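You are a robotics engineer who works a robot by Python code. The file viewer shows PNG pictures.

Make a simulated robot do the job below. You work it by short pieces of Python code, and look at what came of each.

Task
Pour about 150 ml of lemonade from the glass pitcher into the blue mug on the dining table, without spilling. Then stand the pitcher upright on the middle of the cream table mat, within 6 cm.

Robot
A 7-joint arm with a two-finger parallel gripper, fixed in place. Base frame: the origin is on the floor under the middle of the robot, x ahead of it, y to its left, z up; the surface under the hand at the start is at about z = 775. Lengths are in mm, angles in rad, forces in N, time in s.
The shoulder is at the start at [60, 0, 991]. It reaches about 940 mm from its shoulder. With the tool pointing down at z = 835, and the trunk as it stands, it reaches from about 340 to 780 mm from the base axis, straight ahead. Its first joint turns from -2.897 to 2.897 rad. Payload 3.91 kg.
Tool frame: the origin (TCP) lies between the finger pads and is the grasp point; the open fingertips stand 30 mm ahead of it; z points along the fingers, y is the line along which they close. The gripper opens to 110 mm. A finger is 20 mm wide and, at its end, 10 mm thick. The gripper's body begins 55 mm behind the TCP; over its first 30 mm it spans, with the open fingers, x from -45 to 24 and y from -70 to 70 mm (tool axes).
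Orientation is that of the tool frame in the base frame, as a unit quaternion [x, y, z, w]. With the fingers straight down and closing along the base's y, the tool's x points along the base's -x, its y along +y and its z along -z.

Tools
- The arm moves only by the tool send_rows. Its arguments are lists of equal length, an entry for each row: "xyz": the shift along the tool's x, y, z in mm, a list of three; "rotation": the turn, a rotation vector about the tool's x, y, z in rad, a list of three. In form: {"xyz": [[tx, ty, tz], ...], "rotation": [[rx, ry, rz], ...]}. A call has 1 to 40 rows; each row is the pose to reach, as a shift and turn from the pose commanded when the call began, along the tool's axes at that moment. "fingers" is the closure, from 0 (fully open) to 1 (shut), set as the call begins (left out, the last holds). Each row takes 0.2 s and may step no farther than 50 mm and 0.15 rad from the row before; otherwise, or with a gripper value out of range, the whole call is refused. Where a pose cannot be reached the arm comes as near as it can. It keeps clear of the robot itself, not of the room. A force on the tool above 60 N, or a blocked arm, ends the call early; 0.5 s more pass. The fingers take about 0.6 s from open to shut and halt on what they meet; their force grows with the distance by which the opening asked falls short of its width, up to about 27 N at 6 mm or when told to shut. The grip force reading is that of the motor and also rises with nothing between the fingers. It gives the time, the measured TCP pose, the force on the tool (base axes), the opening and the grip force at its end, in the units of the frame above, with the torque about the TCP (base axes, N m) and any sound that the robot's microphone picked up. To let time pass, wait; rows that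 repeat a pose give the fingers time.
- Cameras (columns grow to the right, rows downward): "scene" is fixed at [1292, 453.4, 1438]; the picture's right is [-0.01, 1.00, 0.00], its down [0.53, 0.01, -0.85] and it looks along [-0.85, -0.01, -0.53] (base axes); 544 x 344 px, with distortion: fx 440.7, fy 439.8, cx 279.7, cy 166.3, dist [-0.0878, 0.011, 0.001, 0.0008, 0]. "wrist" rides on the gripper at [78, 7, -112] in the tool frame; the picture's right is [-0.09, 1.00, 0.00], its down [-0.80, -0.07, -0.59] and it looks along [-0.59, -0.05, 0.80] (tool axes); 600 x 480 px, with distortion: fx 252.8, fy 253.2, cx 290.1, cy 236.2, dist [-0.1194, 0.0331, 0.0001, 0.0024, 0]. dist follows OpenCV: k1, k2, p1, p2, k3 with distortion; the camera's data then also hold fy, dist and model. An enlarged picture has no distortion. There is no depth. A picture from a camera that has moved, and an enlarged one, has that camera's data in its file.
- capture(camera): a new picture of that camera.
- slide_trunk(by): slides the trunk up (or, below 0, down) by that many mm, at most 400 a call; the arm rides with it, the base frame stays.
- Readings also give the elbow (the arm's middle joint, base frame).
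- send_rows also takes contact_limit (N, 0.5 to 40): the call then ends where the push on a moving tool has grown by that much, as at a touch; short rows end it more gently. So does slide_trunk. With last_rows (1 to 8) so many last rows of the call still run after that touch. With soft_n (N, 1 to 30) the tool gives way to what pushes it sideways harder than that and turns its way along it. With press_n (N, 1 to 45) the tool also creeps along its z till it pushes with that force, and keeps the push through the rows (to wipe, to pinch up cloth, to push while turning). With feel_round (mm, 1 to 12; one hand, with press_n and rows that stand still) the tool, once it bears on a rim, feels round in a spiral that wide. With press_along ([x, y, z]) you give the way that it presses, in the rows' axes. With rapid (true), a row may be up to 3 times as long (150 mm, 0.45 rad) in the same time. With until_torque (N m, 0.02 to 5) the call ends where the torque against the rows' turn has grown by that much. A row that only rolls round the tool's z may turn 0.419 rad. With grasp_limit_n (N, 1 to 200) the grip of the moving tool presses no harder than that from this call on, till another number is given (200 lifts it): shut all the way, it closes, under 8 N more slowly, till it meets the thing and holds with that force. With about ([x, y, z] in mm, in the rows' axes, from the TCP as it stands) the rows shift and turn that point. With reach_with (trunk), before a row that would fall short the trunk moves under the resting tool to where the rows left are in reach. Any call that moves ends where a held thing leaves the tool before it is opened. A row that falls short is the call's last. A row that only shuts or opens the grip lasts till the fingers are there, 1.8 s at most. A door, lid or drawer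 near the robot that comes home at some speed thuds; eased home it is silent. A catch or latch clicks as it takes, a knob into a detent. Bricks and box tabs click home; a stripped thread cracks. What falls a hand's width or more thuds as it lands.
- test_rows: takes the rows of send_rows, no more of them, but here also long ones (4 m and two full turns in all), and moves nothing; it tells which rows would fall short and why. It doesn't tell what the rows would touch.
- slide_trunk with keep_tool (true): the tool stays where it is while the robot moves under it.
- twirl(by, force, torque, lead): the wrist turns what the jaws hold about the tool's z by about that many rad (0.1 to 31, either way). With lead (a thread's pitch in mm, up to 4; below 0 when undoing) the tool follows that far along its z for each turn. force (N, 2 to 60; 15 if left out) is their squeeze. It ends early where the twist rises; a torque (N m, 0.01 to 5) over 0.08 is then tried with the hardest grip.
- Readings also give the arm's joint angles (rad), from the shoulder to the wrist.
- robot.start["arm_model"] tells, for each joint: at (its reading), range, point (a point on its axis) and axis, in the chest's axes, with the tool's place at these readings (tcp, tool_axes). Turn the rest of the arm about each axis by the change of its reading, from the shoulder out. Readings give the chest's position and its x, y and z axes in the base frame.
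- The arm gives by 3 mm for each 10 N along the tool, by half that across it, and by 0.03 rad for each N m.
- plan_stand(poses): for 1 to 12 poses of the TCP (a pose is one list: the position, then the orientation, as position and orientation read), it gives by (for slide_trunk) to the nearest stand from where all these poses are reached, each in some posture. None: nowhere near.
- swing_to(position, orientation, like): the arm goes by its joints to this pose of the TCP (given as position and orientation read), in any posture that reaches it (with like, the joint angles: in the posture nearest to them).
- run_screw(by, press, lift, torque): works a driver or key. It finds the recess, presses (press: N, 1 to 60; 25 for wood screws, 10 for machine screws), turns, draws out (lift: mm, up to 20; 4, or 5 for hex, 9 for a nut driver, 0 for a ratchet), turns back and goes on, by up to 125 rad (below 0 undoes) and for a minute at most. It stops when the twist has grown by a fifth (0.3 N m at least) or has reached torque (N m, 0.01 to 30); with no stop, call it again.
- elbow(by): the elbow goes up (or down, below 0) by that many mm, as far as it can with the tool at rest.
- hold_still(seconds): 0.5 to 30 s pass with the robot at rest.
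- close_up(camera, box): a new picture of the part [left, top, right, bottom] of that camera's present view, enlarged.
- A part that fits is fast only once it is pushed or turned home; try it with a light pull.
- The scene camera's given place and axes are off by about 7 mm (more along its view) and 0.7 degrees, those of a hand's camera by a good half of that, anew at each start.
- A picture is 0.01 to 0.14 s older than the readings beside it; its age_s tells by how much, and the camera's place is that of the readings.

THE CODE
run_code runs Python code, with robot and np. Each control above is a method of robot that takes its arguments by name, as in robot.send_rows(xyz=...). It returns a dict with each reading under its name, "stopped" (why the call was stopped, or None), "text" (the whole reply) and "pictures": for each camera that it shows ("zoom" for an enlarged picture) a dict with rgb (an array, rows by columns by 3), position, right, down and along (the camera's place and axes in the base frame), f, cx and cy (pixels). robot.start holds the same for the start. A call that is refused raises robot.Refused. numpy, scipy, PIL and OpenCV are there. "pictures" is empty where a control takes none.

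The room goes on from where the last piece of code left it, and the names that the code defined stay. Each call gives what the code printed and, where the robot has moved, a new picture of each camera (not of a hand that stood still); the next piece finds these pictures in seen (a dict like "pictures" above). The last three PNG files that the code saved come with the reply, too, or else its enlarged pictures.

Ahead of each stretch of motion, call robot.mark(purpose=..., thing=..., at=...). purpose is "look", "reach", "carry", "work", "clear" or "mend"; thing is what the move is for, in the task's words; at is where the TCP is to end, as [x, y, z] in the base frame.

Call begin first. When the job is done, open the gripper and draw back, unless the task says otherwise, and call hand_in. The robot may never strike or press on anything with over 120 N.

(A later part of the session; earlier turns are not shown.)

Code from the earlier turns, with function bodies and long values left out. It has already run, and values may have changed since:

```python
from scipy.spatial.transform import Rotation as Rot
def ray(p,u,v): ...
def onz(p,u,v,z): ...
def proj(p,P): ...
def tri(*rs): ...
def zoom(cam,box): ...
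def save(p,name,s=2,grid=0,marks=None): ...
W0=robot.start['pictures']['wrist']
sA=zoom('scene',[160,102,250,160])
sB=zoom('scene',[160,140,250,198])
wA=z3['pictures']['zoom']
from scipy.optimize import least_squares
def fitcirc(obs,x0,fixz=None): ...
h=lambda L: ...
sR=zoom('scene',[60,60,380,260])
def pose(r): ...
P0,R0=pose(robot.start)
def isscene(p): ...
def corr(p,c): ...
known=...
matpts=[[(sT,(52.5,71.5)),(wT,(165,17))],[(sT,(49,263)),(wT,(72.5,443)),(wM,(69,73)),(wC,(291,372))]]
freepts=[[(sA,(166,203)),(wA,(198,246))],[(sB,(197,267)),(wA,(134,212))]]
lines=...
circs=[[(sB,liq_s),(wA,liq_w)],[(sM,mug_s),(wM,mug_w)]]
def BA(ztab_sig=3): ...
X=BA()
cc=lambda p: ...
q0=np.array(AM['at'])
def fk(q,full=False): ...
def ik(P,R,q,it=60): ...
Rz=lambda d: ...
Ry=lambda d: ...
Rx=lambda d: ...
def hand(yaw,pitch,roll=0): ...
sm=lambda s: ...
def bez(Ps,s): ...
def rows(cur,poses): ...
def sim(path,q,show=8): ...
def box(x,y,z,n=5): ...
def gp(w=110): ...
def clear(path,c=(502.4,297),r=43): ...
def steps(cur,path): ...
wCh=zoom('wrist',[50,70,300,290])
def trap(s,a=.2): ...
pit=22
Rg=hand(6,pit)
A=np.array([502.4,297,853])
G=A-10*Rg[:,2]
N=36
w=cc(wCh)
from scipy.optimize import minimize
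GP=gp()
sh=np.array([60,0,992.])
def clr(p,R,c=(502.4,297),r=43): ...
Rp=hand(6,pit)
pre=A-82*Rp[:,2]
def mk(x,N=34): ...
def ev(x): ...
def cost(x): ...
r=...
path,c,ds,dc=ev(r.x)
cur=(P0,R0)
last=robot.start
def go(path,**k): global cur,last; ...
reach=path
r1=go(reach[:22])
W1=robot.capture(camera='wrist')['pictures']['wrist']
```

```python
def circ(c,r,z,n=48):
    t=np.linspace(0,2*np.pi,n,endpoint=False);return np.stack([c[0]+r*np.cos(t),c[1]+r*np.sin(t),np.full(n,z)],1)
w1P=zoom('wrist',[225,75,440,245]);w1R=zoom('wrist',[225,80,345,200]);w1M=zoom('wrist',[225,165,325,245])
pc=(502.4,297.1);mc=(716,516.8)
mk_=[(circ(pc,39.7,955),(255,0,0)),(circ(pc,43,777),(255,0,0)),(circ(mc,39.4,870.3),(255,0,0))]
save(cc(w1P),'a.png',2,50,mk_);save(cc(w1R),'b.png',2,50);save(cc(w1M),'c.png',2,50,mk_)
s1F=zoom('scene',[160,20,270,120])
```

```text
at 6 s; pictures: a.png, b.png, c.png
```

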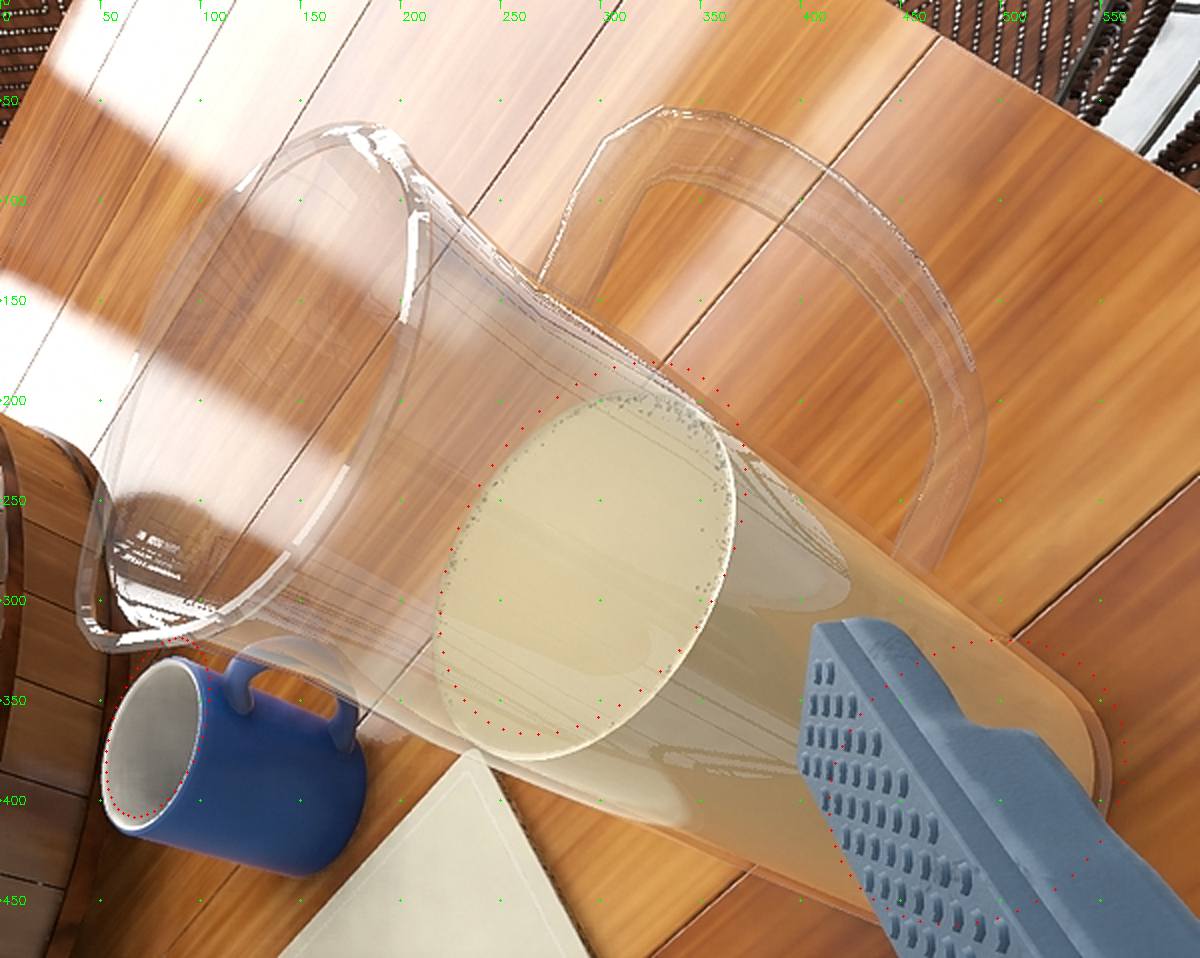

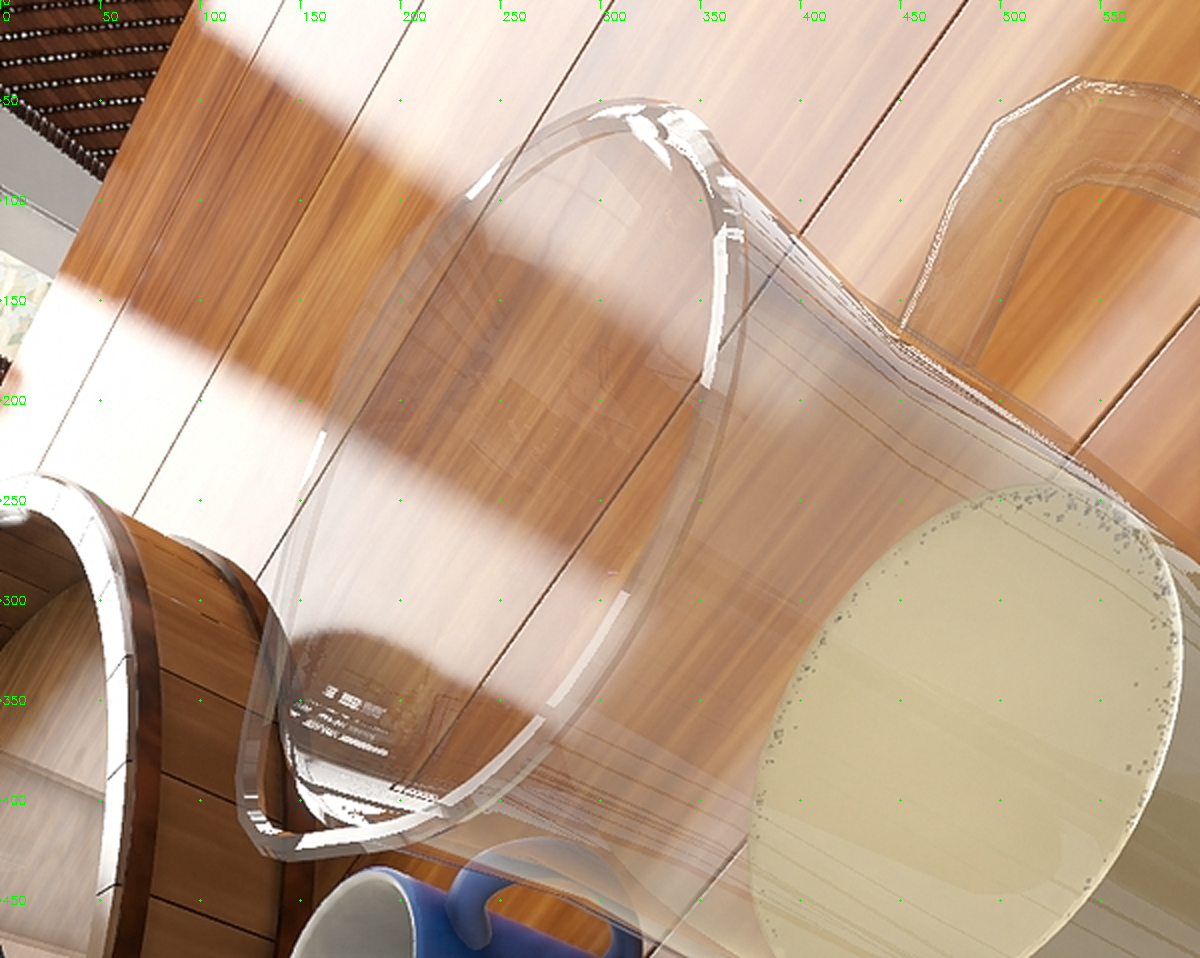

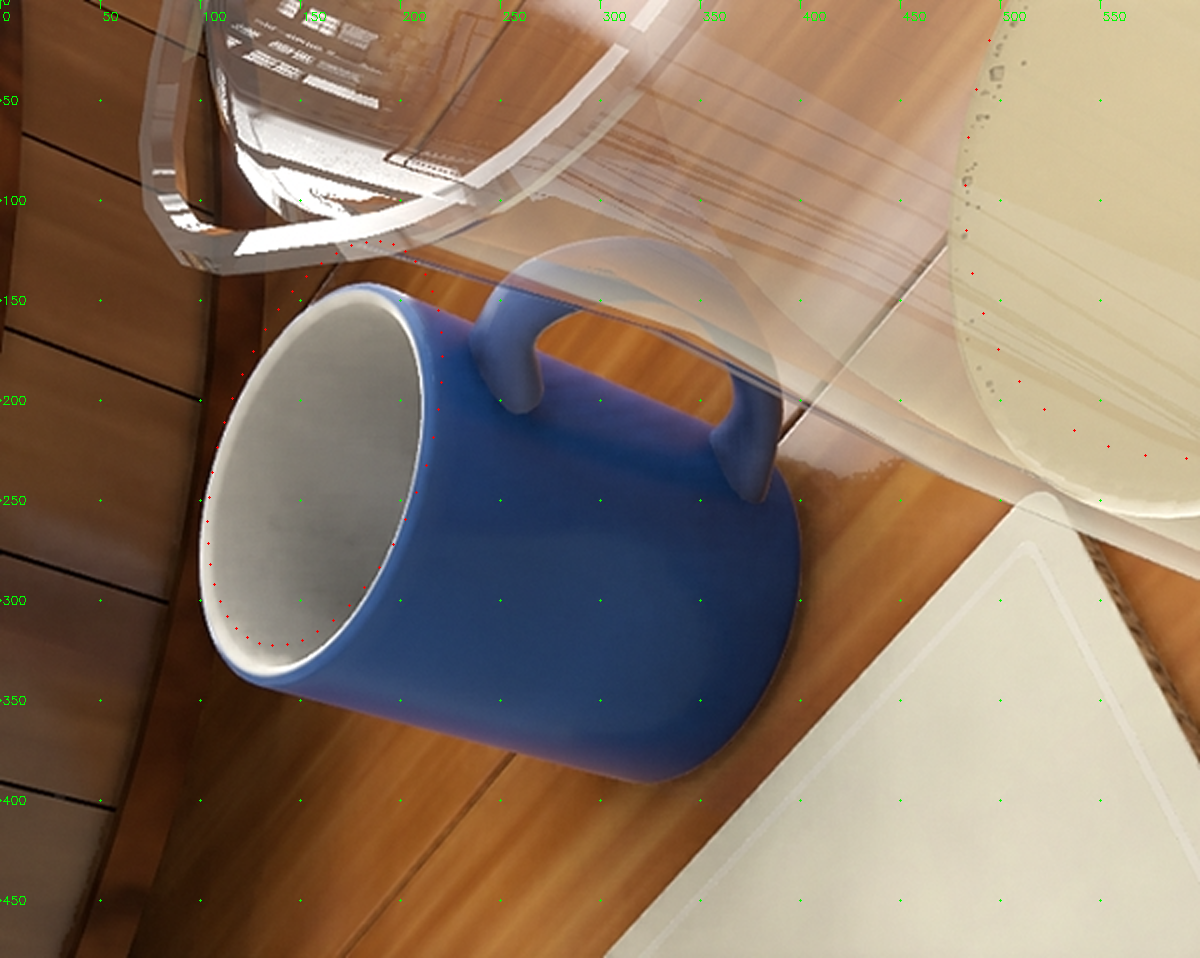

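```python
P1,R1=pose(r1)
liq_w1=h([(436,640),(442,575),(470,505),(520,440),(580,400),(640,389),(700,412),(730,460),(736,520),(720,600),(680,675),(620,730),(560,757),(520,760),(470,740),(445,695)])
mug_w1=h([(200,550),(208,480),(240,390),(290,320),(335,290),(370,283),(410,305),(430,360),(432,420),(418,505),(385,590),(340,655),(300,682),(265,686),(225,660),(205,610)])
def pid(p):
    if isscene(p): return -1
    return int(np.argmin([np.linalg.norm(np.array(p['position'])-w['position']) for w in WS]))
WS=[W0,W1]
matpts[1].append((w1M,(514,271)))
circs[0].append((w1P,liq_w1));circs[1].append((w1M,mug_w1))
lines[0]+=[(w1P,(599,237)),(w1P,(508,319)),(w1P,(326,478))]
lines[1]+=[(w1P,(469,19)),(w1M,(390,221)),(w1M,(172,478))]
lines[2]+=[(w1P,(436,0)),(w1P,(599,92))]
freepts.append([(sA,(438,102)),(wA,(535,215)),(w1R,(129,423))])
tabpts=[[(sR,(183,218)),(W1,(597.5,210.5))]]
def corr2(p,x):
    q=corr(p,x[:12]);i=pid(p)
    if i>=0:
        d=x[21+6*i:27+6*i];Rr=Rot.from_rotvec(np.radians(d[:3])).as_matrix()
        for k in('right','down','along'): q[k]=Rr@q[k]
        q['position']=q['position']+d[3:]
    return q
def BA2(x0,sf=1.5):
    n=len(WS)
    def res(x,show=False):
        cache={}
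        def K(p):
            if id(p) not in cache: cache[id(p)]=corr2(p,x)
            return cache[id(p)]
        zt=x[12];out=list(x[:12]/np.array([.45,.45,.45,4,4,7,.3,.3,.3,2.3,2.3,3]))+[(zt-775)/3]+list(x[21:]/np.tile([.15,.15,.15,1,1,1],n))
        for p,uv,P,s in known:
            if isscene(p): o,d=ray(K(p),*uv);s=2
            else: o,d=ray(corr(p,x[:12]),*uv);s=sf
            out+=list(np.cross(P-o,d)/s)
            if show: print('known',((P-o)-d*((P-o)@d)).round(1))
        for L,dz in [(L,4) for L in matpts]+[(L,0) for L in tabpts]:
            Q=np.array([onz(K(p),*uv,zt+dz) for p,uv in L]);out+=list(((Q-Q.mean(0))[:,:2]/(.8 if dz else 2)).ravel())
            if show: print('mat',Q.round(1).tolist())
        for L in freepts:
            Q,e=tri(*[ray(K(p),*uv) for p,uv in L]);out+=list(np.array(e)/1.5)
            if show: print('free',Q.round(1),np.round(e,1))
        for i,L in enumerate(lines):
            Q=np.array([onz(K(p),*uv,zt) for p,uv in L])
            a,b=(1,0) if np.ptp(Q[:,1])>np.ptp(Q[:,0]) else (0,1)
            k=np.polyfit(Q[:,a],Q[:,b],1);e=Q[:,b]-np.polyval(k,Q[:,a]);out+=list(e/(.8 if i!=2 else 1.5))+[k[0]/.01]
            if show: print('line',k.round(4),e.round(1))
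        for i,ob in enumerate(circs):
            cx,cy,r,z=x[13+4*i:17+4*i];ee=[]
            for p,pts in ob:
                for u,v in pts:
                    P=onz(K(p),u,v,z);ee.append(np.hypot(P[0]-cx,P[1]-cy)-r)
            out+=list(np.array(ee)/.8)
            if show: print('circ',x[13+4*i:17+4*i].round(1),np.std(ee).round(2))
        return np.array(out)
    x0=np.r_[x0,np.zeros(21+6*n-len(x0))]
    r=least_squares(res,x0,x_scale='jac',max_nfev=20)
    res(r.x,True);print(r.x[:13].round(2),r.x[21:].round(2),r.cost)
    return r.x
X=BA2(X);C=X[:12];zt=X[12]
tips=np.array([P1+R1@[a,b,30] for a in(-10,10) for b in(-55,55)])
save(cc(s1F),'a.png',2,50,[(tips,(255,0,0))])
# handle outline in its plane
def onx(p,u,v,x):
    o,d=ray(p,u,v);return o+d*(x-o[0])/d[0]
k=corr2(w1P,X)
print([onx(k,a/2,b/2,X[13]).round(1).tolist() for a,b in [(936,572),(975,490),(988,420),(893,552),(935,430),(660,106),(540,280)]])
print([onx(cc(sB),a/2,b/2,X[13]).round(1).tolist() for a,b in [(390,570),(270,502),(215,435),(392,505)]])
```

```text
known [ 0.6 -0.8 -0.7]
known [ 0.1 -0.4  0.1]
known [ 0.5 -1.7 -0.1]
known [ 0.1 -0.7  0.3]
known [ 0.6 -0.5  0.6]
known [ 0.6 -0.5  0.1]
known [ 1.3 -0.6  0.6]
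mat [[387.7, 436.6, 777.9], [390.2, 437.7, 777.9]]
mat [[648.1, 436.8, 777.9], [650.3, 438.3, 777.9], [651.0, 438.7, 777.9], [650.5, 438.9, 777.9], [652.1, 438.8, 777.9]]
mat [[362.8, 146.8, 773.9], [362.1, 146.5, 773.9]]
free [ 500.2  257.2 1000.3] [0.8 0.8]
free [500.5 255.  877.3] [0.5 0.5]
free [ 495.2  352.8 1037.4] [0.4 0.4 0.5]
line [ -0.0044 531.5683] [-0.1  0.9  1.1 -0.1 -0.1 -0.2 -0.1 -1.  -0.3]
line [ -0.0027 729.3057] [ 0.3  1.8 -0.3 -0.5  0.1 -0.9 -0.5]
line [ -0.0014 147.0083] [ 0.3 -0.2  0.6 -1.2 -1.7  2.9 -0.8]
circ [499.9 298.8  39.9 954.2] 0.56
circ [713.1 519.6  39.6 868.5] 0.57
[ -0.58   0.46   0.22  -3.65   2.03   1.66   0.27   0.02  -0.11   0.61   2.2   -2.54 773.88] [-0.03  0.15  0.13 -0.23  0.48  0.25  0.03  0.06 -0.08  0.51 -0.97 -0.17] 51.20577231022952
[[499.9, 255.6, 866.3], [499.9, 237.8, 878.7], [499.9, 226.8, 893.2], [499.9, 257.9, 883.2], [499.9, 234.8, 903.2], [499.9, 228.5, 1006.3], [499.9, 258.5, 1004.4]]
[[499.9, 252.8, 868.5], [499.9, 232.1, 883.9], [499.9, 223.8, 898.9], [499.9, 254.7, 883.3]]
at 6 s; pictures: a.png
```

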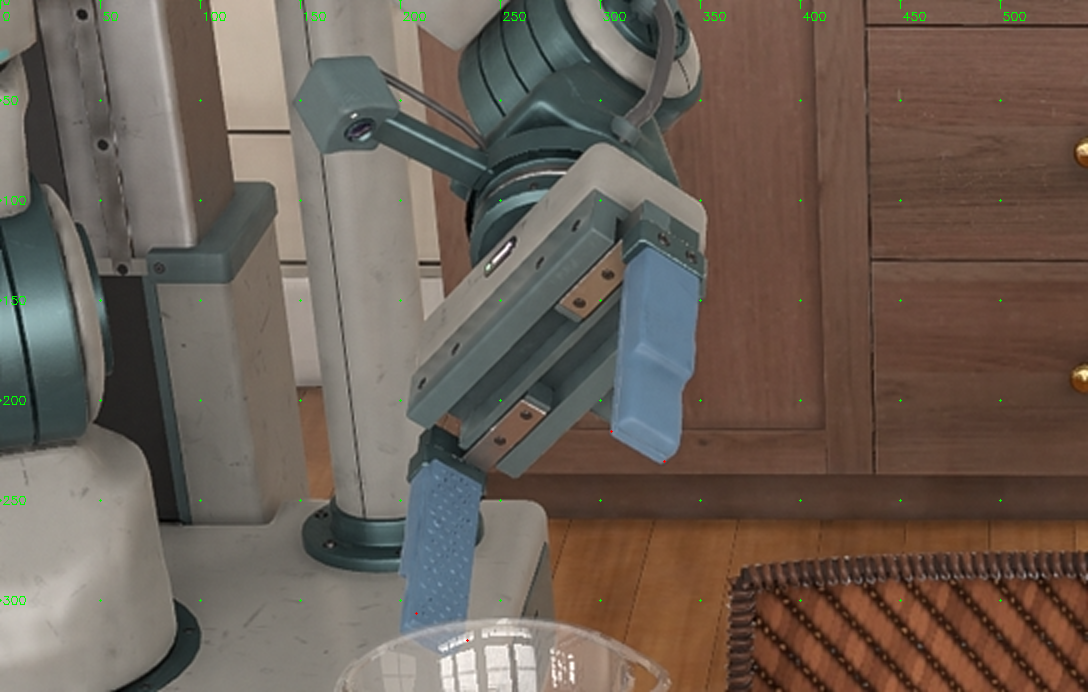

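```python
A=np.array([X[13],X[14],847.]);Rg=hand(4,pit);G=A-10*Rg[:,2];pre2=A-82*Rp[:,2]
rest=reach[22:];n=len(rest)
rest=[(p+(pre2-pre)*sm((i+1)/n),r) for i,(p,r) in enumerate(rest)]
print([round(clr(p,r,A[:2])) for p,r in rest],steps(cur,rest))
t=robot.test_rows(**rows(cur,rest+[(G,Rg)]))['text'];print(t)
if t.startswith('every'):
    robot.mark(purpose='reach',thing='glass pitcher',at=G.round().tolist())
    r2=go(rest)
    W2=robot.capture(camera='wrist')['pictures']['wrist']
    mk_=[(circ(A,43,zt),(255,0,0)),(circ(A,43,847),(0,0,255)),(circ(X[17:19],X[19],X[20]),(255,0,0))]
    w2P=zoom('wrist',[130,10,450,270]);save(cc(w2P),'a.png',2,50,mk_)
    s2P=zoom('scene',[140,100,280,245]);save(cc(s2P),'b.png',2,50,mk_)
```

```text
[44, 32, 29, 33, 33, 33, 32, 31, 29, 28, 28, 28] (np.float64(20.458360461274438), 0.12091708887864698)
every row is in reach
t 8.5 stop None pos [423.3 290.9 876.6] err [-1.   0.  -1.1] [ 0.   -0.05 -0.06] F [0.2, 0.8, 0.0] T [0.01, -0.05, -0.01] w 110.0 0.1 q [-0.506, 0.654, 0.548, 2.433, -2.215, 1.36, -0.314]
at 8 s; pictures: scene, wrist, a.png, b.png
```

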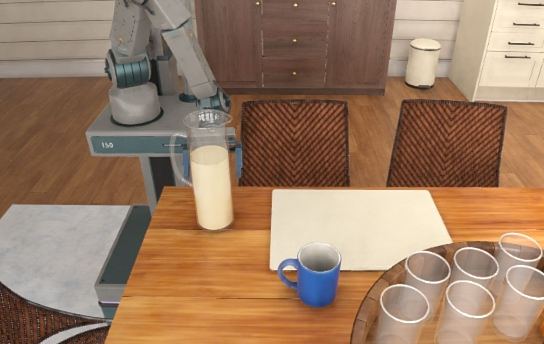

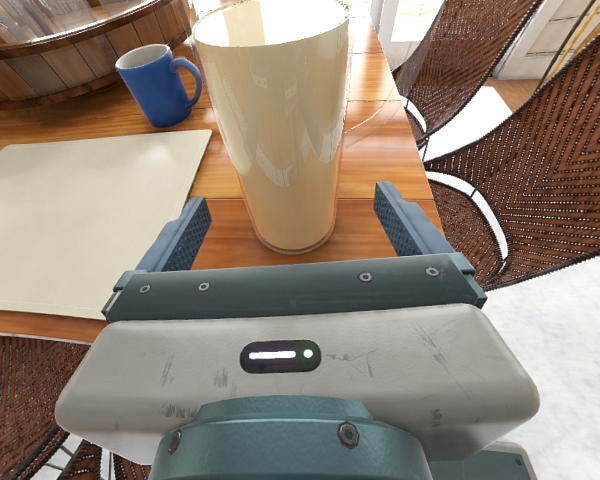

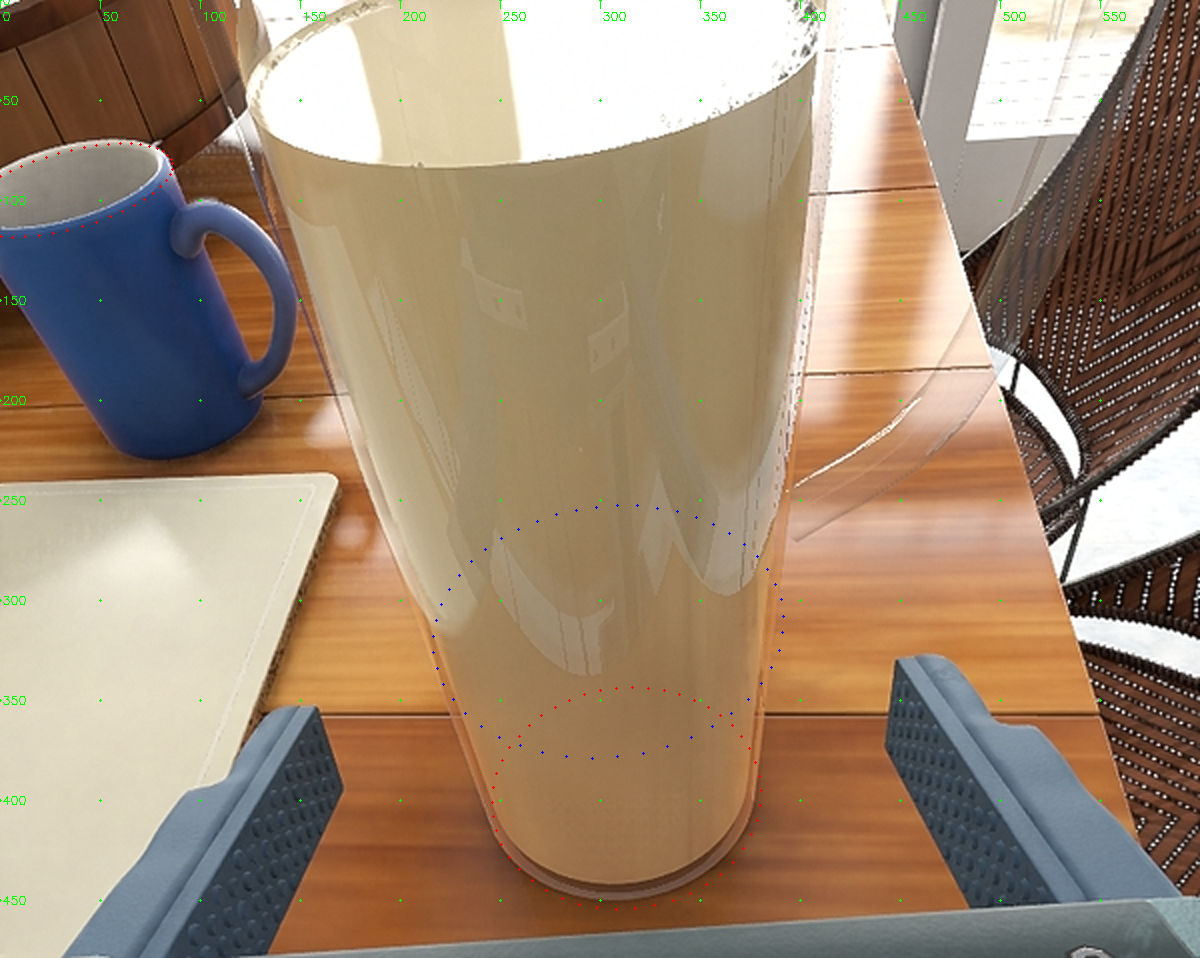

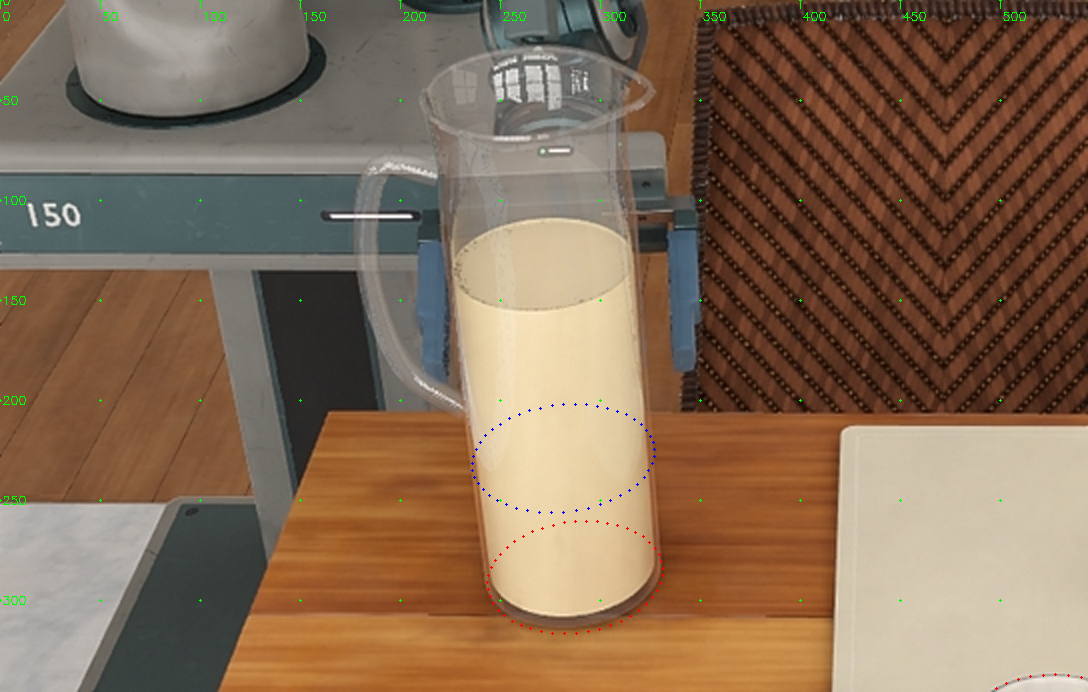

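```python
w2M=zoom('wrist',[100,30,220,140])
def prof(p,u,v,c):
    o,d=ray(p,u,v);t=((c[:2]-o[:2])@d[:2])/(d[:2]@d[:2]);P=o+t*d
    return round(P[2],1),round(np.linalg.norm(P[:2]-c[:2]),1)
print([prof(cc(sA),a/2,b/2,A) for a,b in [(289,225),(303,265),(318,330),(332,390),(336,480),(343,570),(350,690),(812,200),(805,290),(812,390),(828,500),(840,620)]])
k=corr2(w1R,X);print([prof(k,a/2,b/2,A) for a,b in [(730,165),(800,235),(865,298),(980,360),(1085,435),(1199,525)]])
print([prof(cc(w2P),a/2,b/2,A) for a,b in [(200,20),(270,230),(350,440),(430,630),(835,30),(820,250),(797,460),(778,620),(797,542)]])
print([onx(cc(w2P),a/2,b/2,A[0]).round(1) for a,b in [(797,542),(900,482)]])
p0=cur[0];N=8
path=[(p0+(G-p0)*sm(i/N),hand(6-2*sm(i/N),pit)) for i in range(1,N+1)]
r3=go(path)
if not r3['stopped'] and np.linalg.norm(r3['wrist_force'])<3:
    r4=go([cur],fingers=1.0);print(r4['text'])
s3P=zoom('scene',[140,100,280,245]);save(cc(s3P),'b.png',2,50);save(cc(w2M),'a.png',2,50,mk_)
```

```text
[(np.float64(1040.4), np.float64(44.5)), (np.float64(1032.7), np.float64(43.0)), (np.float64(1020.1), np.float64(41.9)), (np.float64(1008.4), np.float64(40.9)), (np.float64(990.8), np.float64(42.2)), (np.float64(972.8), np.float64(43.0)), (np.float64(948.3), np.float64(44.5)), (np.float64(1037.1), np.float64(43.3)), (np.float64(1019.9), np.float64(41.0)), (np.float64(1000.3), np.float64(41.0)), (np.float64(978.1), np.float64(42.4)), (np.float64(953.2), np.float64(43.0))]
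[(np.float64(1032.0), np.float64(42.0)), (np.float64(1019.8), np.float64(40.9)), (np.float64(1007.8), np.float64(39.9)), (np.float64(989.2), np.float64(42.4)), (np.float64(968.5), np.float64(43.2)), (np.float64(942.1), np.float64(43.3))]
[(np.float64(962.7), np.float64(43.0)), (np.float64(940.4), np.float64(43.9)), (np.float64(907.4), np.float64(43.5)), (np.float64(859.8), np.float64(41.4)), (np.float64(953.2), np.float64(39.8)), (np.float64(927.6), np.float64(41.2)), (np.float64(891.6), np.float64(41.6)), (np.float64(850.3), np.float64(41.7)), (np.float64(873.1), np.float64(43.7))]
[array([499.9, 254.7, 868.3]), array([499.9, 235.8, 882.5])]
t 10.6 stop None pos [489.2 298.2 848.8] err [-1.5  0.  -1.9] [ 0.01 -0.05  0.29] F [0.1, 0.0, -1.1] T [0.01, 0.03, 0.0] w 110.0 0.1 q [-0.461, 0.759, 0.464, 2.269, -2.314, 1.288, -0.361]
t 11.5 stop None pos [489.1 298.3 849. ] err [-1.6  0.1 -1.7] [ 0.01 -0.05 -0.12] F [-0.3, 1.3, 0.1] T [0.03, 0.0, -0.01] w 85.0 27.4 q [-0.463, 0.759, 0.464, 2.265, -2.306, 1.29, -0.361]
t: 11.5
position: [489.1, 298.3, 849.0]
orientation: [0.828, 0.028, 0.559, -0.019]
wrist_force: [-0.3, 1.3, 0.1]
mean force: [0.13, 1.65, 0.26]
torque: [0.03, 0.0, -0.01]
grip_width: 85.0
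grip_force: 27.4
joint angles: [-0.463, 0.759, 0.464, 2.265, -2.306, 1.29, -0.361]
elbow: [310.1, 143.6, 1247.3]
joints allow a turn about the tool's z of: [4.363, -4.014]
trunk travel left (down, up): [-436.0, 174.0]
chest position: [-0.1, 0.5, 997.1]
chest axes: [[1.0, 0.0004, -0.0001], [-0.0004, 1.0, -0.0004], [0.0001, 0.0004, 1.0]]
at 12 s; pictures: scene, wrist, b.png, a.png
```

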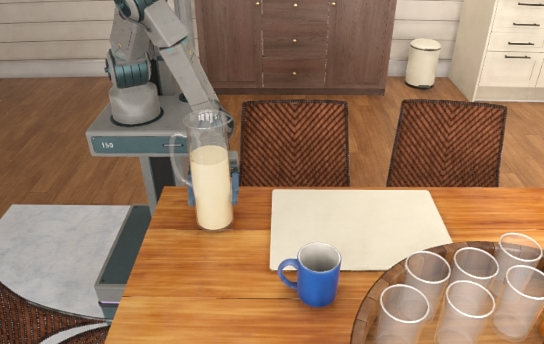

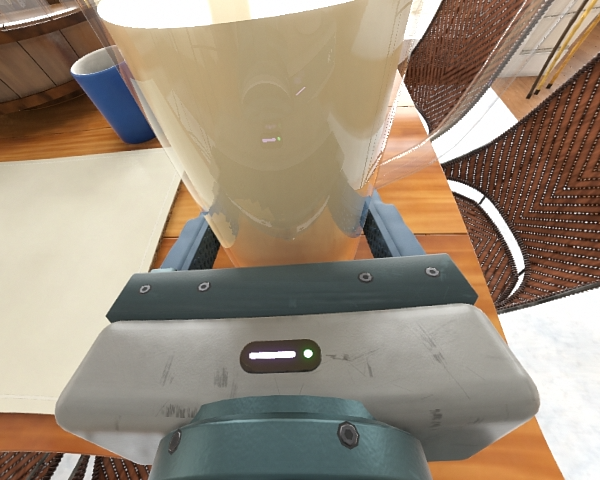

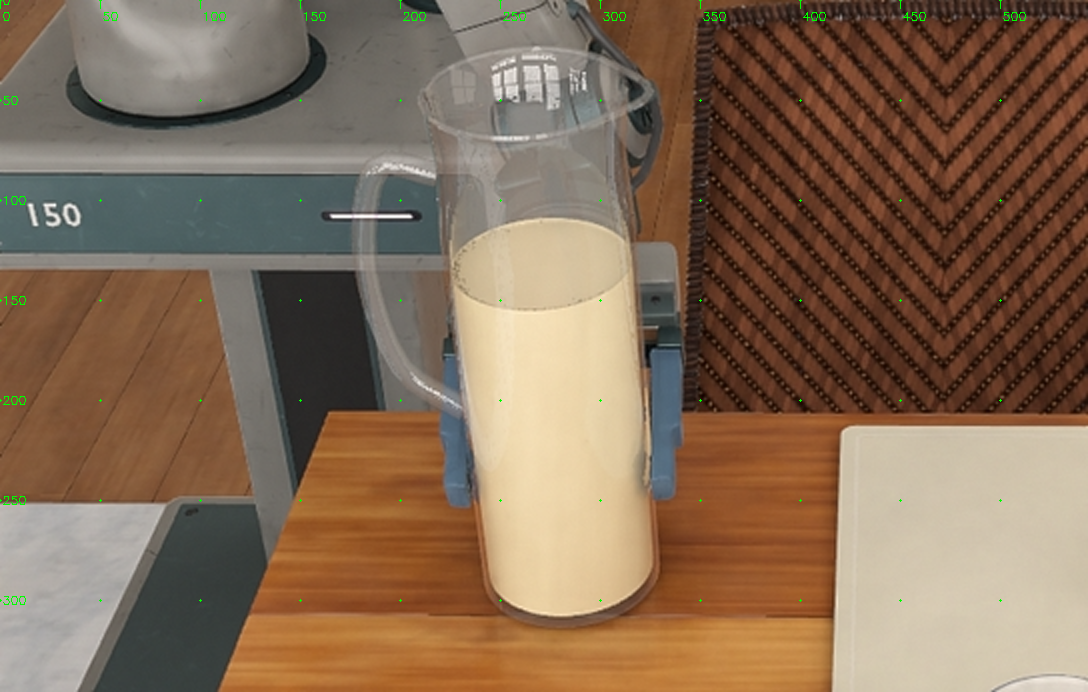

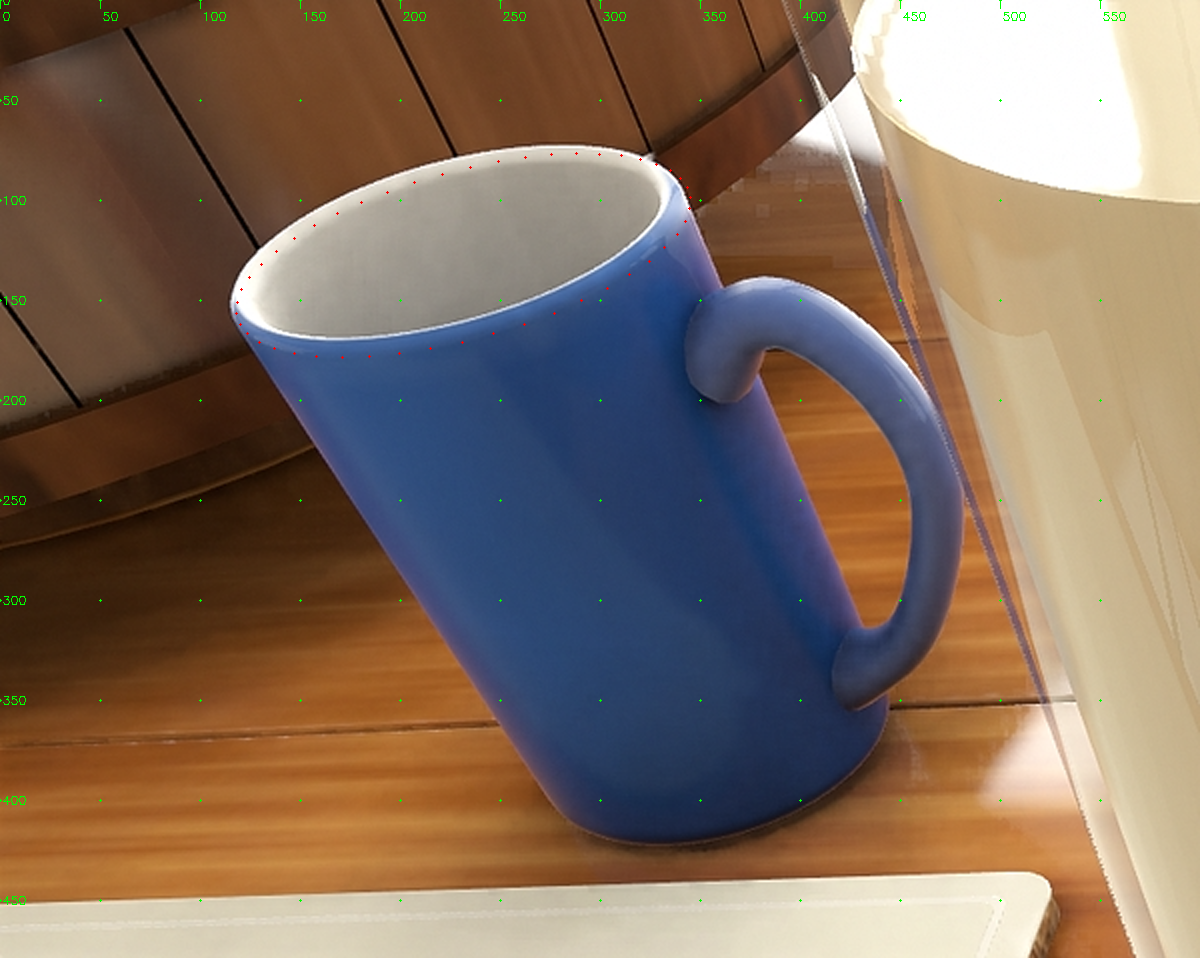

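```python
P4,R4=pose(r4);W4=seen['wrist'];zt=775.
B0=np.array([A[0],P4[1]+.7,zt]);RB0=Rz(4)
tP=RB0.T@(P4-B0);tR=RB0.T@R4      # tool in pitcher frame
def tool_of(B,RB): return B+RB@tP,RB@tR
def jug_of(P,R): RB=R@tR.T;return P-RB@tP,RB
def tilt(r): RB=jug_of(*pose(r))[1];return np.degrees(np.arccos(RB[2,2]))
zs=np.arange(8.25,263,.5)
def Vkeep(th,rl=41.5,head=0):
    r=np.interp(zs,[8,185,205,233,263],[40,40,39.3,37.3,41.5]);rr=np.interp(zs,[8,185,205,233,245,263],[40,40,39.3,37.3,39,rl])
    t=np.radians(th);lev=max(zs*np.cos(t)-rr*np.sin(t))+head
    y0=np.clip((zs*np.cos(t)-lev)/np.sin(t)/r,-1,1)
    return np.sum(r*r*(np.arccos(y0)-y0*np.sqrt(1-y0*y0)))*.5/1000
print('V0',np.pi*40**2*(954.5-783)/1000)
for th in range(52,78,2): print(th,round(Vkeep(th)),round(Vkeep(th,52)),round(Vkeep(th,41.5,4)))
robot.mark(purpose='carry',thing='glass pitcher',at=[715,315,880])
p0,Rc=cur;N=8
path=[(bez([p0,p0+[0,0,28],p0+[14,0,42]],sm(i/N)),Rc) for i in range(1,N+1)]
r5=go(path)
h5=robot.hold_still(seconds=1.0);print(h5['text'])
```

```text
V0 862.0530241450392
52 1006 941 1038
54 986 917 1020
56 965 896 1000
58 940 873 977
60 913 847 953
62 883 818 925
64 847 785 893
66 807 746 856
68 760 701 812
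70 703 648 761
72 635 584 699
74 553 510 622
76 466 434 536
t 14.1 stop None pos [503.3 297.4 893.1] err [-1.4 -0.8  0.4] [-0.16  0.26 -0.09] F [-0.6, -0.7, -14.1] T [-0.01, 0.13, 0.01] w 85.0 26.7 q [-0.429, 0.641, 0.48, 2.257, -2.258, 1.185, -0.442]
t: 15.1
position: [503.3, 297.4, 892.9]
orientation: [0.83, 0.029, 0.557, -0.018]
wrist_force: [0.8, -0.3, -14.9]
mean force: [-0.03, 0.04, -14.81]
torque: [0.01, 0.19, 0.0]
grip_width: 85.0
grip_force: 27.0
joint angles: [-0.429, 0.642, 0.48, 2.257, -2.258, 1.185, -0.442]
elbow: [284.0, 122.4, 1276.1]
trunk travel left (down, up): [-436.0, 174.0]
chest position: [0.5, 0.2, 996.1]
chest axes: [[1.0, 0.0, -0.0009], [0.0, 1.0, -0.0007], [0.0009, 0.0007, 1.0]]
at 15 s; pictures: scene, wrist
```

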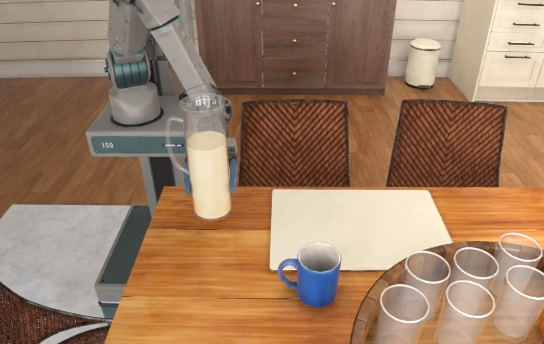

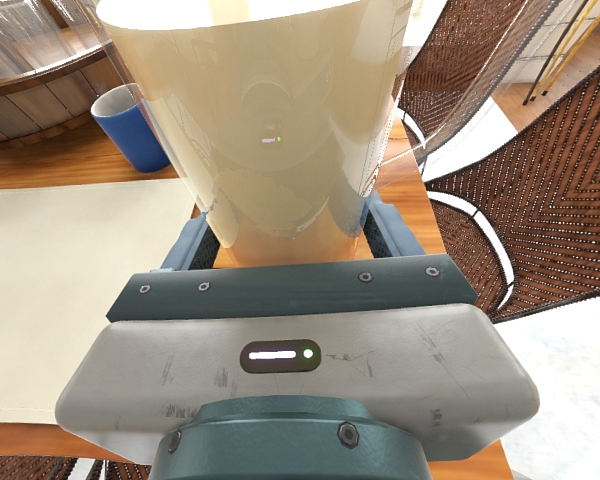

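```python
MUG=np.array([713.,519.6,870.5]);YAW=4;LIP=np.array([0,48,263.])
def pourpose(th,back=12,dx=0,dz=0):
    t=np.radians(th);RB=Rz(YAW)@Rx(-th)
    a=791+263*np.cos(t)-5*np.sin(t);z=np.logaddexp(a/3,896/3)*3
    L=np.r_[MUG[:2],z+dz]+Rz(YAW)@[dx,-back,0]
    return tool_of(L-RB@LIP,RB)
JP=np.vstack([circ((0,0),43.5,z,24) for z in np.linspace(0,263,28)]+[[[0,54,263]]])
def chk(P,R):
    B,RB=jug_of(P,R);Q=np.vstack([B+JP@RB.T,P+gp(85)@R.T])
    d=np.hypot(np.maximum(np.hypot(*(Q[:,:2]-MUG[:2]).T)-40,0),np.maximum(Q[:,2]-MUG[2],0))
    dh=np.linalg.norm(Q-np.clip(Q,[703,450,785],[723,480,858]),axis=1)
    return round(Q[:,2].min()-zt),round(d.min()),round(dh.min())
for th in (53,58,62,66,70,73): print(th,pourpose(th)[0].round(),chk(*pourpose(th)))
pe,Re=pourpose(53);p0,Rc=cur;N=22
rv=Rot.from_matrix(Re@Rc.T).as_rotvec()
path=[(bez([p0,p0+[80,0,15],pe+[-30,-5,22],pe],sm(i/N)),Rot.from_rotvec(rv*sm(i/N)).as_matrix()@Rc) for i in range(1,N+1)]
print([chk(*p) for p in path],steps(cur,path))
t=robot.test_rows(**rows(cur,path+[pourpose(a) for a in (58,63,68,73)]))['text'];print(t)
if t.startswith('every'):
    robot.mark(purpose='carry',thing='glass pitcher',at=pe.round().tolist())
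    r6=go(path);h6=robot.hold_still(seconds=2.0);print(h6['text'],tilt(h6))
def view(r,name='a.png',box=[225,165,375,315],ov=True):
    B,RB=jug_of(*pose(r));z=zoom('scene',box)
    m=[(B+circ((0,0),44.5,263)@RB.T,(255,0,0)),(B+circ((0,0),43,0)@RB.T,(255,0,0)),([B+RB@[0,54,263]],(0,0,255))] if ov else None
    save(cc(z),name,2,50,m);print('lip',(B+RB@LIP).round(1));return z
v6=view(last,'a.png',[130,160,380,320]);v6b=view(last,'b.png',[250,165,370,285])
```

```text
53 [716. 328. 870.] (16, 47, 39)
58 [716. 322. 867.] (16, 37, 32)
62 [716. 318. 864.] (16, 27, 23)
66 [716. 315. 864.] (18, 18, 17)
70 [717. 313. 876.] (29, 19, 20)
73 [717. 313. 887.] (38, 20, 24)
[(44, 203, 196), (44, 200, 192), (44, 195, 186), (44, 188, 178), (43, 180, 169), (43, 171, 158), (42, 161, 146), (40, 151, 133), (39, 142, 120), (37, 133, 108), (35, 126, 98), (32, 120, 91), (30, 108, 86), (27, 97, 80), (25, 87, 72), (22, 78, 65), (20, 70, 58), (19, 62, 52), (17, 56, 47), (16, 51, 43), (16, 48, 40), (16, 47, 39)] (np.float64(16.685982102119727), 0.06288545368820612)
every row is in reach
t 20.5 stop None pos [712.7 329.4 869.1] err [-2.9  1.9 -0.7] [-0.31 -0.07 -0.1 ] F [0.4, -0.9, -14.1] T [-0.37, 0.17, 0.0] w 85.0 27.4 q [-0.567, 1.028, 0.188, 1.442, -2.044, 1.101, -1.662]
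t: 22.5
position: [712.8, 329.4, 868.7]
orientation: [0.731, 0.276, 0.513, 0.355]
wrist_force: [0.4, 0.5, -14.8]
mean force: [-0.04, -0.06, -14.9]
torque: [-0.34, 0.14, -0.01]
grip_width: 85.0
grip_force: 27.3
joint angles: [-0.567, 1.028, 0.188, 1.44, -2.044, 1.101, -1.662]
elbow: [348.7, 192.3, 1154.3]
trunk travel left (down, up): [-436.0, 174.0]
chest position: [1.6, 0.9, 996.0]
chest axes: [[1.0, 0.0, -0.0013], [0.0, 1.0, -0.0009], [0.0013, 0.0009, 1.0]] 53.369450241078766
lip [711.2 509.9 943.6]
lip [711.2 509.9 943.6]
at 22 s; pictures: scene, wrist, a.png, b.png
```

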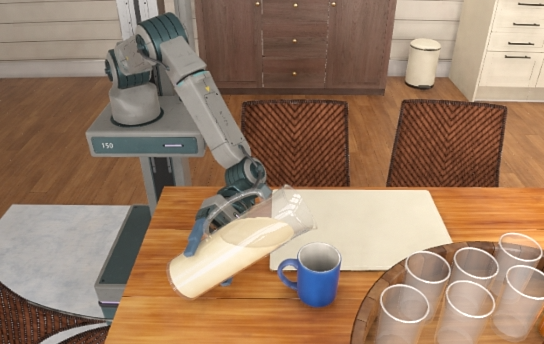

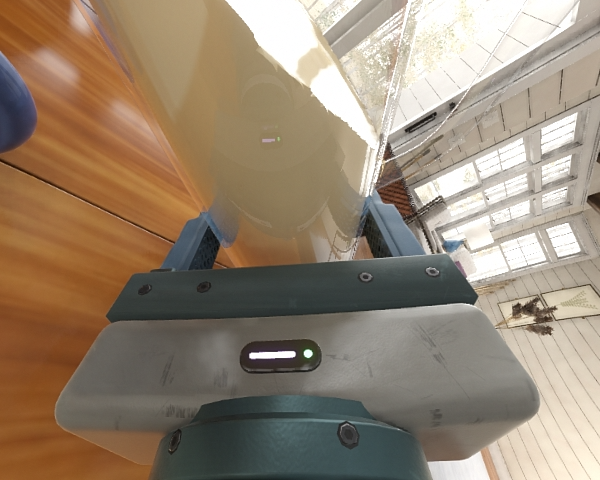

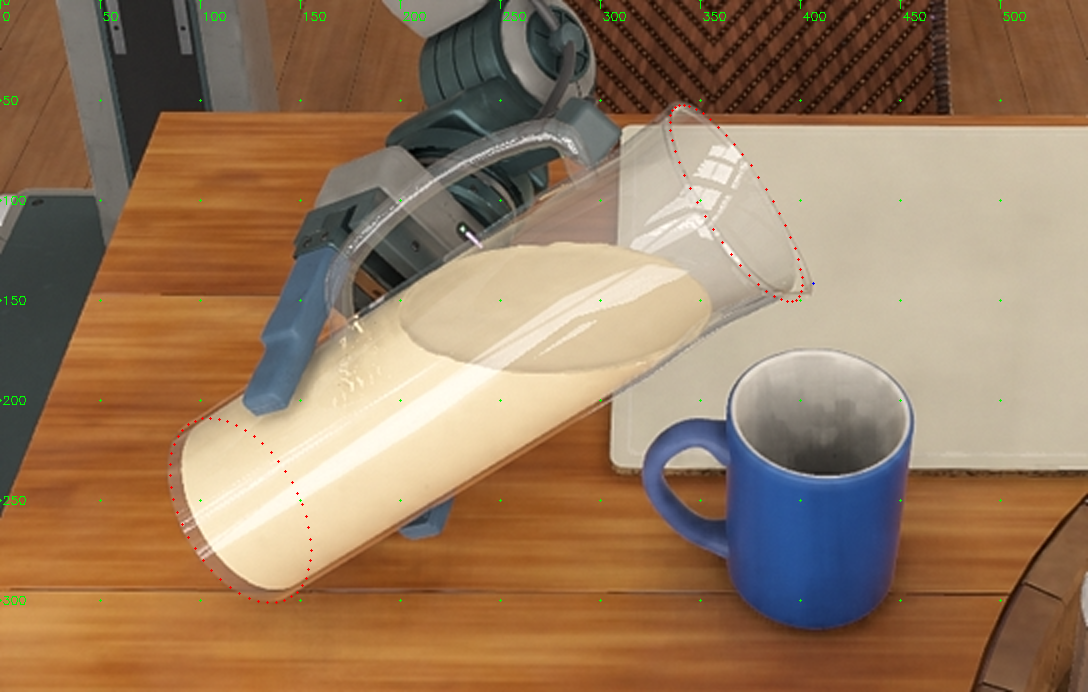

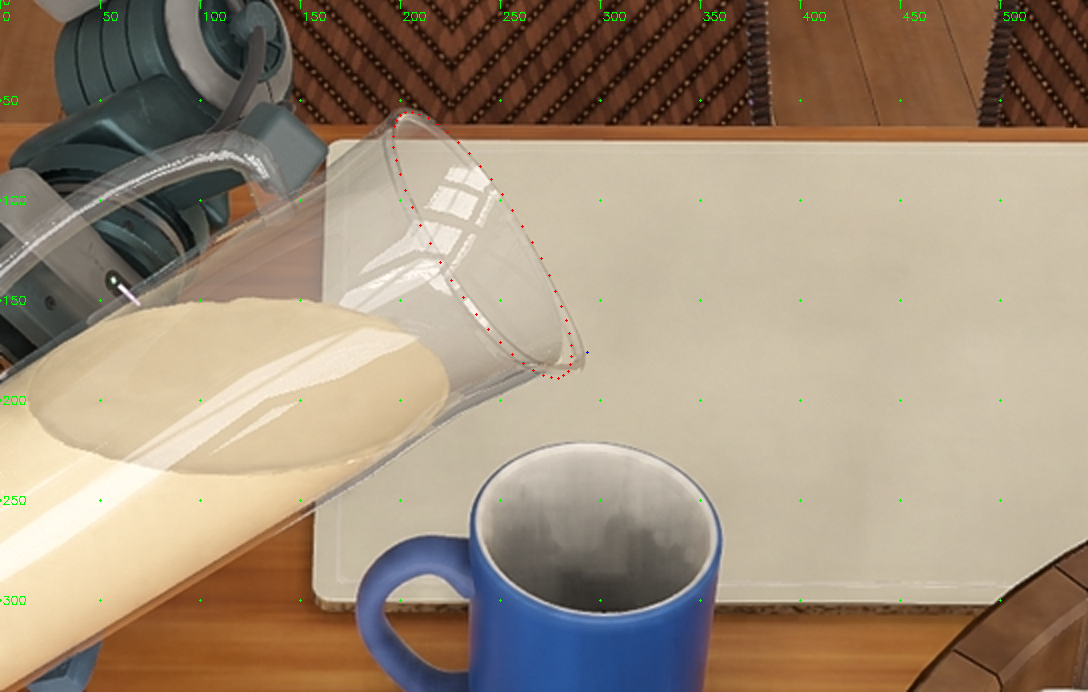

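```python
import time
TH=np.arange(40,80.1,1.);VA=np.array([Vkeep(t) for t in TH]);VB=np.array([Vkeep(t,52) for t in TH])
class PF:
    def __init__(s,n=2500,seed=0):
        g=np.random.default_rng(seed);s.a=g.uniform(-.2,1.1,n);s.V0=g.normal(862,14,n)
        s.k=np.exp(g.uniform(np.log(5),np.log(400),n));s.n=g.uniform(1.4,2.3,n);s.F0=g.normal(-14.87,.04,n);s.rho=g.uniform(1,1.05,n)
        s.p=np.zeros(n);s.lw=np.zeros(n)
    def run(s,p,t0,t1,hist,win=None):
        p=p.copy();m=max(1,int(np.ceil((t1-t0)/.07)));dt=(t1-t0)/m;acc=[];T,H=np.array(hist).T
        for i in range(m):
            t=t0+(i+.5)*dt;th=np.interp(t-.27,T,H)+.35
            ex=np.maximum(s.V0-p-(np.interp(th,TH,VA)*(1-s.a)+np.interp(th,TH,VB)*s.a),0)
            d=np.minimum(s.k*(ex/65)**s.n*dt,ex)
            if win and t>=t1-win: acc.append(p+d/2)
            p+=d
        return p,(np.mean(acc,0) if acc else p)
    def w(s): w=np.exp(s.lw-s.lw.max());return w/w.sum()
BACK=[3,9,15,20,23,24]
def pour(send,t,th=53.,target=150,first=None):
    f=PF();hist=[(t-1,th),(t,th)];log=[]
    def ext(h,t,L): return h+[(t+1e-3,h[-1][1])]+[(t+.2*(i+1),a) for i,a in enumerate(L)]
    def final(L):
        a=L[-1] if L else th;h=ext(hist,t+.05,L);t2=t+.05+.2*len(L)+(max(.1,.55-.2*len(L)) if L else 0)
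        h=ext(h,t2+.01,[a-b for b in BACK]);return f.w()@f.run(f.p,t,t2+.9,h)[0]
    L=first or [th+(66.5-th)*sm(i/8) for i in range(1,9)]+[66.5]*3
    try:
        for it in range(22):
            hist=ext(hist,t+.04,L);th=L[-1];t1,F,stop=send(L)
            f.p,pm=f.run(f.p,t,t1,hist,.6);t=t1
            if F is not None: f.lw+=-.5*((f.F0+pm*f.rho*.00981-F)/.08)**2
            now=final([]);log.append((round(t,2),round(th,1),F,round(f.w()@f.p),round(now)))
            if stop or now>target-4 or (F is not None and F>-14.87+1.65): break
            c=[(d,final([th+d]*4)) for d in (0,.7,1.4)];want=min(now+23,target)
            d=float(np.interp(want,[x[1] for x in c],[x[0] for x in c]));d=min(d,74.5-th)
            if c[0][1]>target+4:
                n=int(round(4*(target-now)/(c[0][1]-now)-.4))
                if n>0: log.append(('last',n,send([th]*n)))
                break
            L=[th+d]*4
    finally:
        log.append(('back',send([th-b for b in BACK])))
    return log,f
for a,k,n in [(0,15,2),(1,15,2),(0,300,1.5),(1,300,1.5),(0,7,2),(.5,50,1.5)]:
    m=PF(1);m.a[:]=a;m.k[:]=k;m.n[:]=n;m.V0[:]=862;m.F0[:]=-14.87;st=dict(t=0,h=[(-1,53),(0,53)]);g=np.random.default_rng(int(k+a*10))
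    def msend(L):
        t0=st['t']+.05;st['h']+=[(t0,st['h'][-1][1])]+[(t0+.2*(i+1),x) for i,x in enumerate(L)];t1=t0+.2*len(L)+.1
        m.p,pm=m.run(m.p,st['t'],t1,st['h'],.6);st['t']=t1
        return t1,round(-14.87+pm[0]*.0101+g.normal(0,.07),2),None
    c0=time.time();lg,_=pour(msend,0);print(a,k,n,'poured',m.p.round(),len(lg),round((time.time()-c0)/len(lg),3),[float(x[1]) for x in lg if len(x)==5])
print([k for k in h6 if 'force' in k]);print([chk(*pourpose(a,dx=2)) for a in (42,48,60,66,70,74.5)])
```

```text
0 15 2 poured [149.] 8 0.003 [66.5, 67.9, 69.3, 70.0, 70.7, 71.4]
1 15 2 poured [162.] 7 0.005 [66.5, 67.3, 68.2, 69.1, 69.9, 69.9]
0 300 1.5 poured [146.] 6 0.003 [66.5, 67.3, 68.2, 69.1, 69.3]
1 300 1.5 poured [150.] 3 0.002 [66.5, 67.4]
0 7 2 poured [155.] 9 0.003 [66.5, 67.9, 69.3, 70.4, 71.2, 71.8, 72.4]
0.5 50 1.5 poured [154.] 6 0.003 [66.5, 67.3, 68.2, 69.0, 69.4]
['wrist_force', 'mean force', 'grip_force']
[(16, 59, 44), (16, 55, 44), (16, 32, 28), (18, 18, 17), (29, 19, 20), (43, 20, 26)]
at 22 s; pictures: none, as the robot has not moved
```

```python
robot.mark(purpose='work',thing='pour lemonade from the glass pitcher into the blue mug',at=pourpose(70,dx=2)[0].round().tolist())
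shots=[];rs=[]
def rsend(L):
    global cur,last
    pa=[pourpose(a,dx=2) for a in L]
    r=robot.send_rows(**rows(cur,pa));last=r;rs.append(r)
    cur=pa[-1] if not r['stopped'] else pose(r)
    if len(rs)<=2: shots.append(zoom('scene',[255,195,375,315]))
    F=r.get('mean force')
    return r['t'],(F[2] if F else None),r['stopped']
lg,f=pour(rsend,h6['t'],target=149)
for l in lg: print(l)
print([(r['t'],round(tilt(r),1),r['torque'][0]) for r in rs])
h7=robot.hold_still(seconds=2.0);print(h7['mean force'],h7['torque'],tilt(h7))
for i,s in enumerate(shots): save(s,'ab'[i]+'.png',2)
v7=view(h7,'c.png',[255,195,375,315],False)
```

```text
(24.7, 66.5, -14.62, 37, 48)
(25.6, 67.2, -14.94, 13, 17)
(26.5, 68.6, -14.43, 39, 47)
(27.4, 69.6, -14.53, 47, 56)
(28.3, 70.7, -14.26, 68, 77)
(29.2, 71.4, -13.69, 107, 117)
(30.1, 71.8, -13.77, 125, 134)
(31.0, 71.8, -13.63, 139, 145)
('back', (32.6, None, None))
[(24.7, np.float64(66.8), -0.42), (25.6, np.float64(67.2), -0.42), (26.5, np.float64(68.5), -0.43), (27.4, np.float64(69.9), -0.44), (28.3, np.float64(70.8), -0.42), (29.2, np.float64(71.5), -0.43), (30.1, np.float64(71.7), -0.42), (31.0, np.float64(71.7), -0.43), (32.6, np.float64(48.1), -0.22)]
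[0.16, -0.01, -13.64] [-0.26, 0.09, 0.0] 48.052839210800755
lip [713.6 508.6 963.4]
at 35 s; pictures: scene, wrist, a.png, b.png, c.png
```

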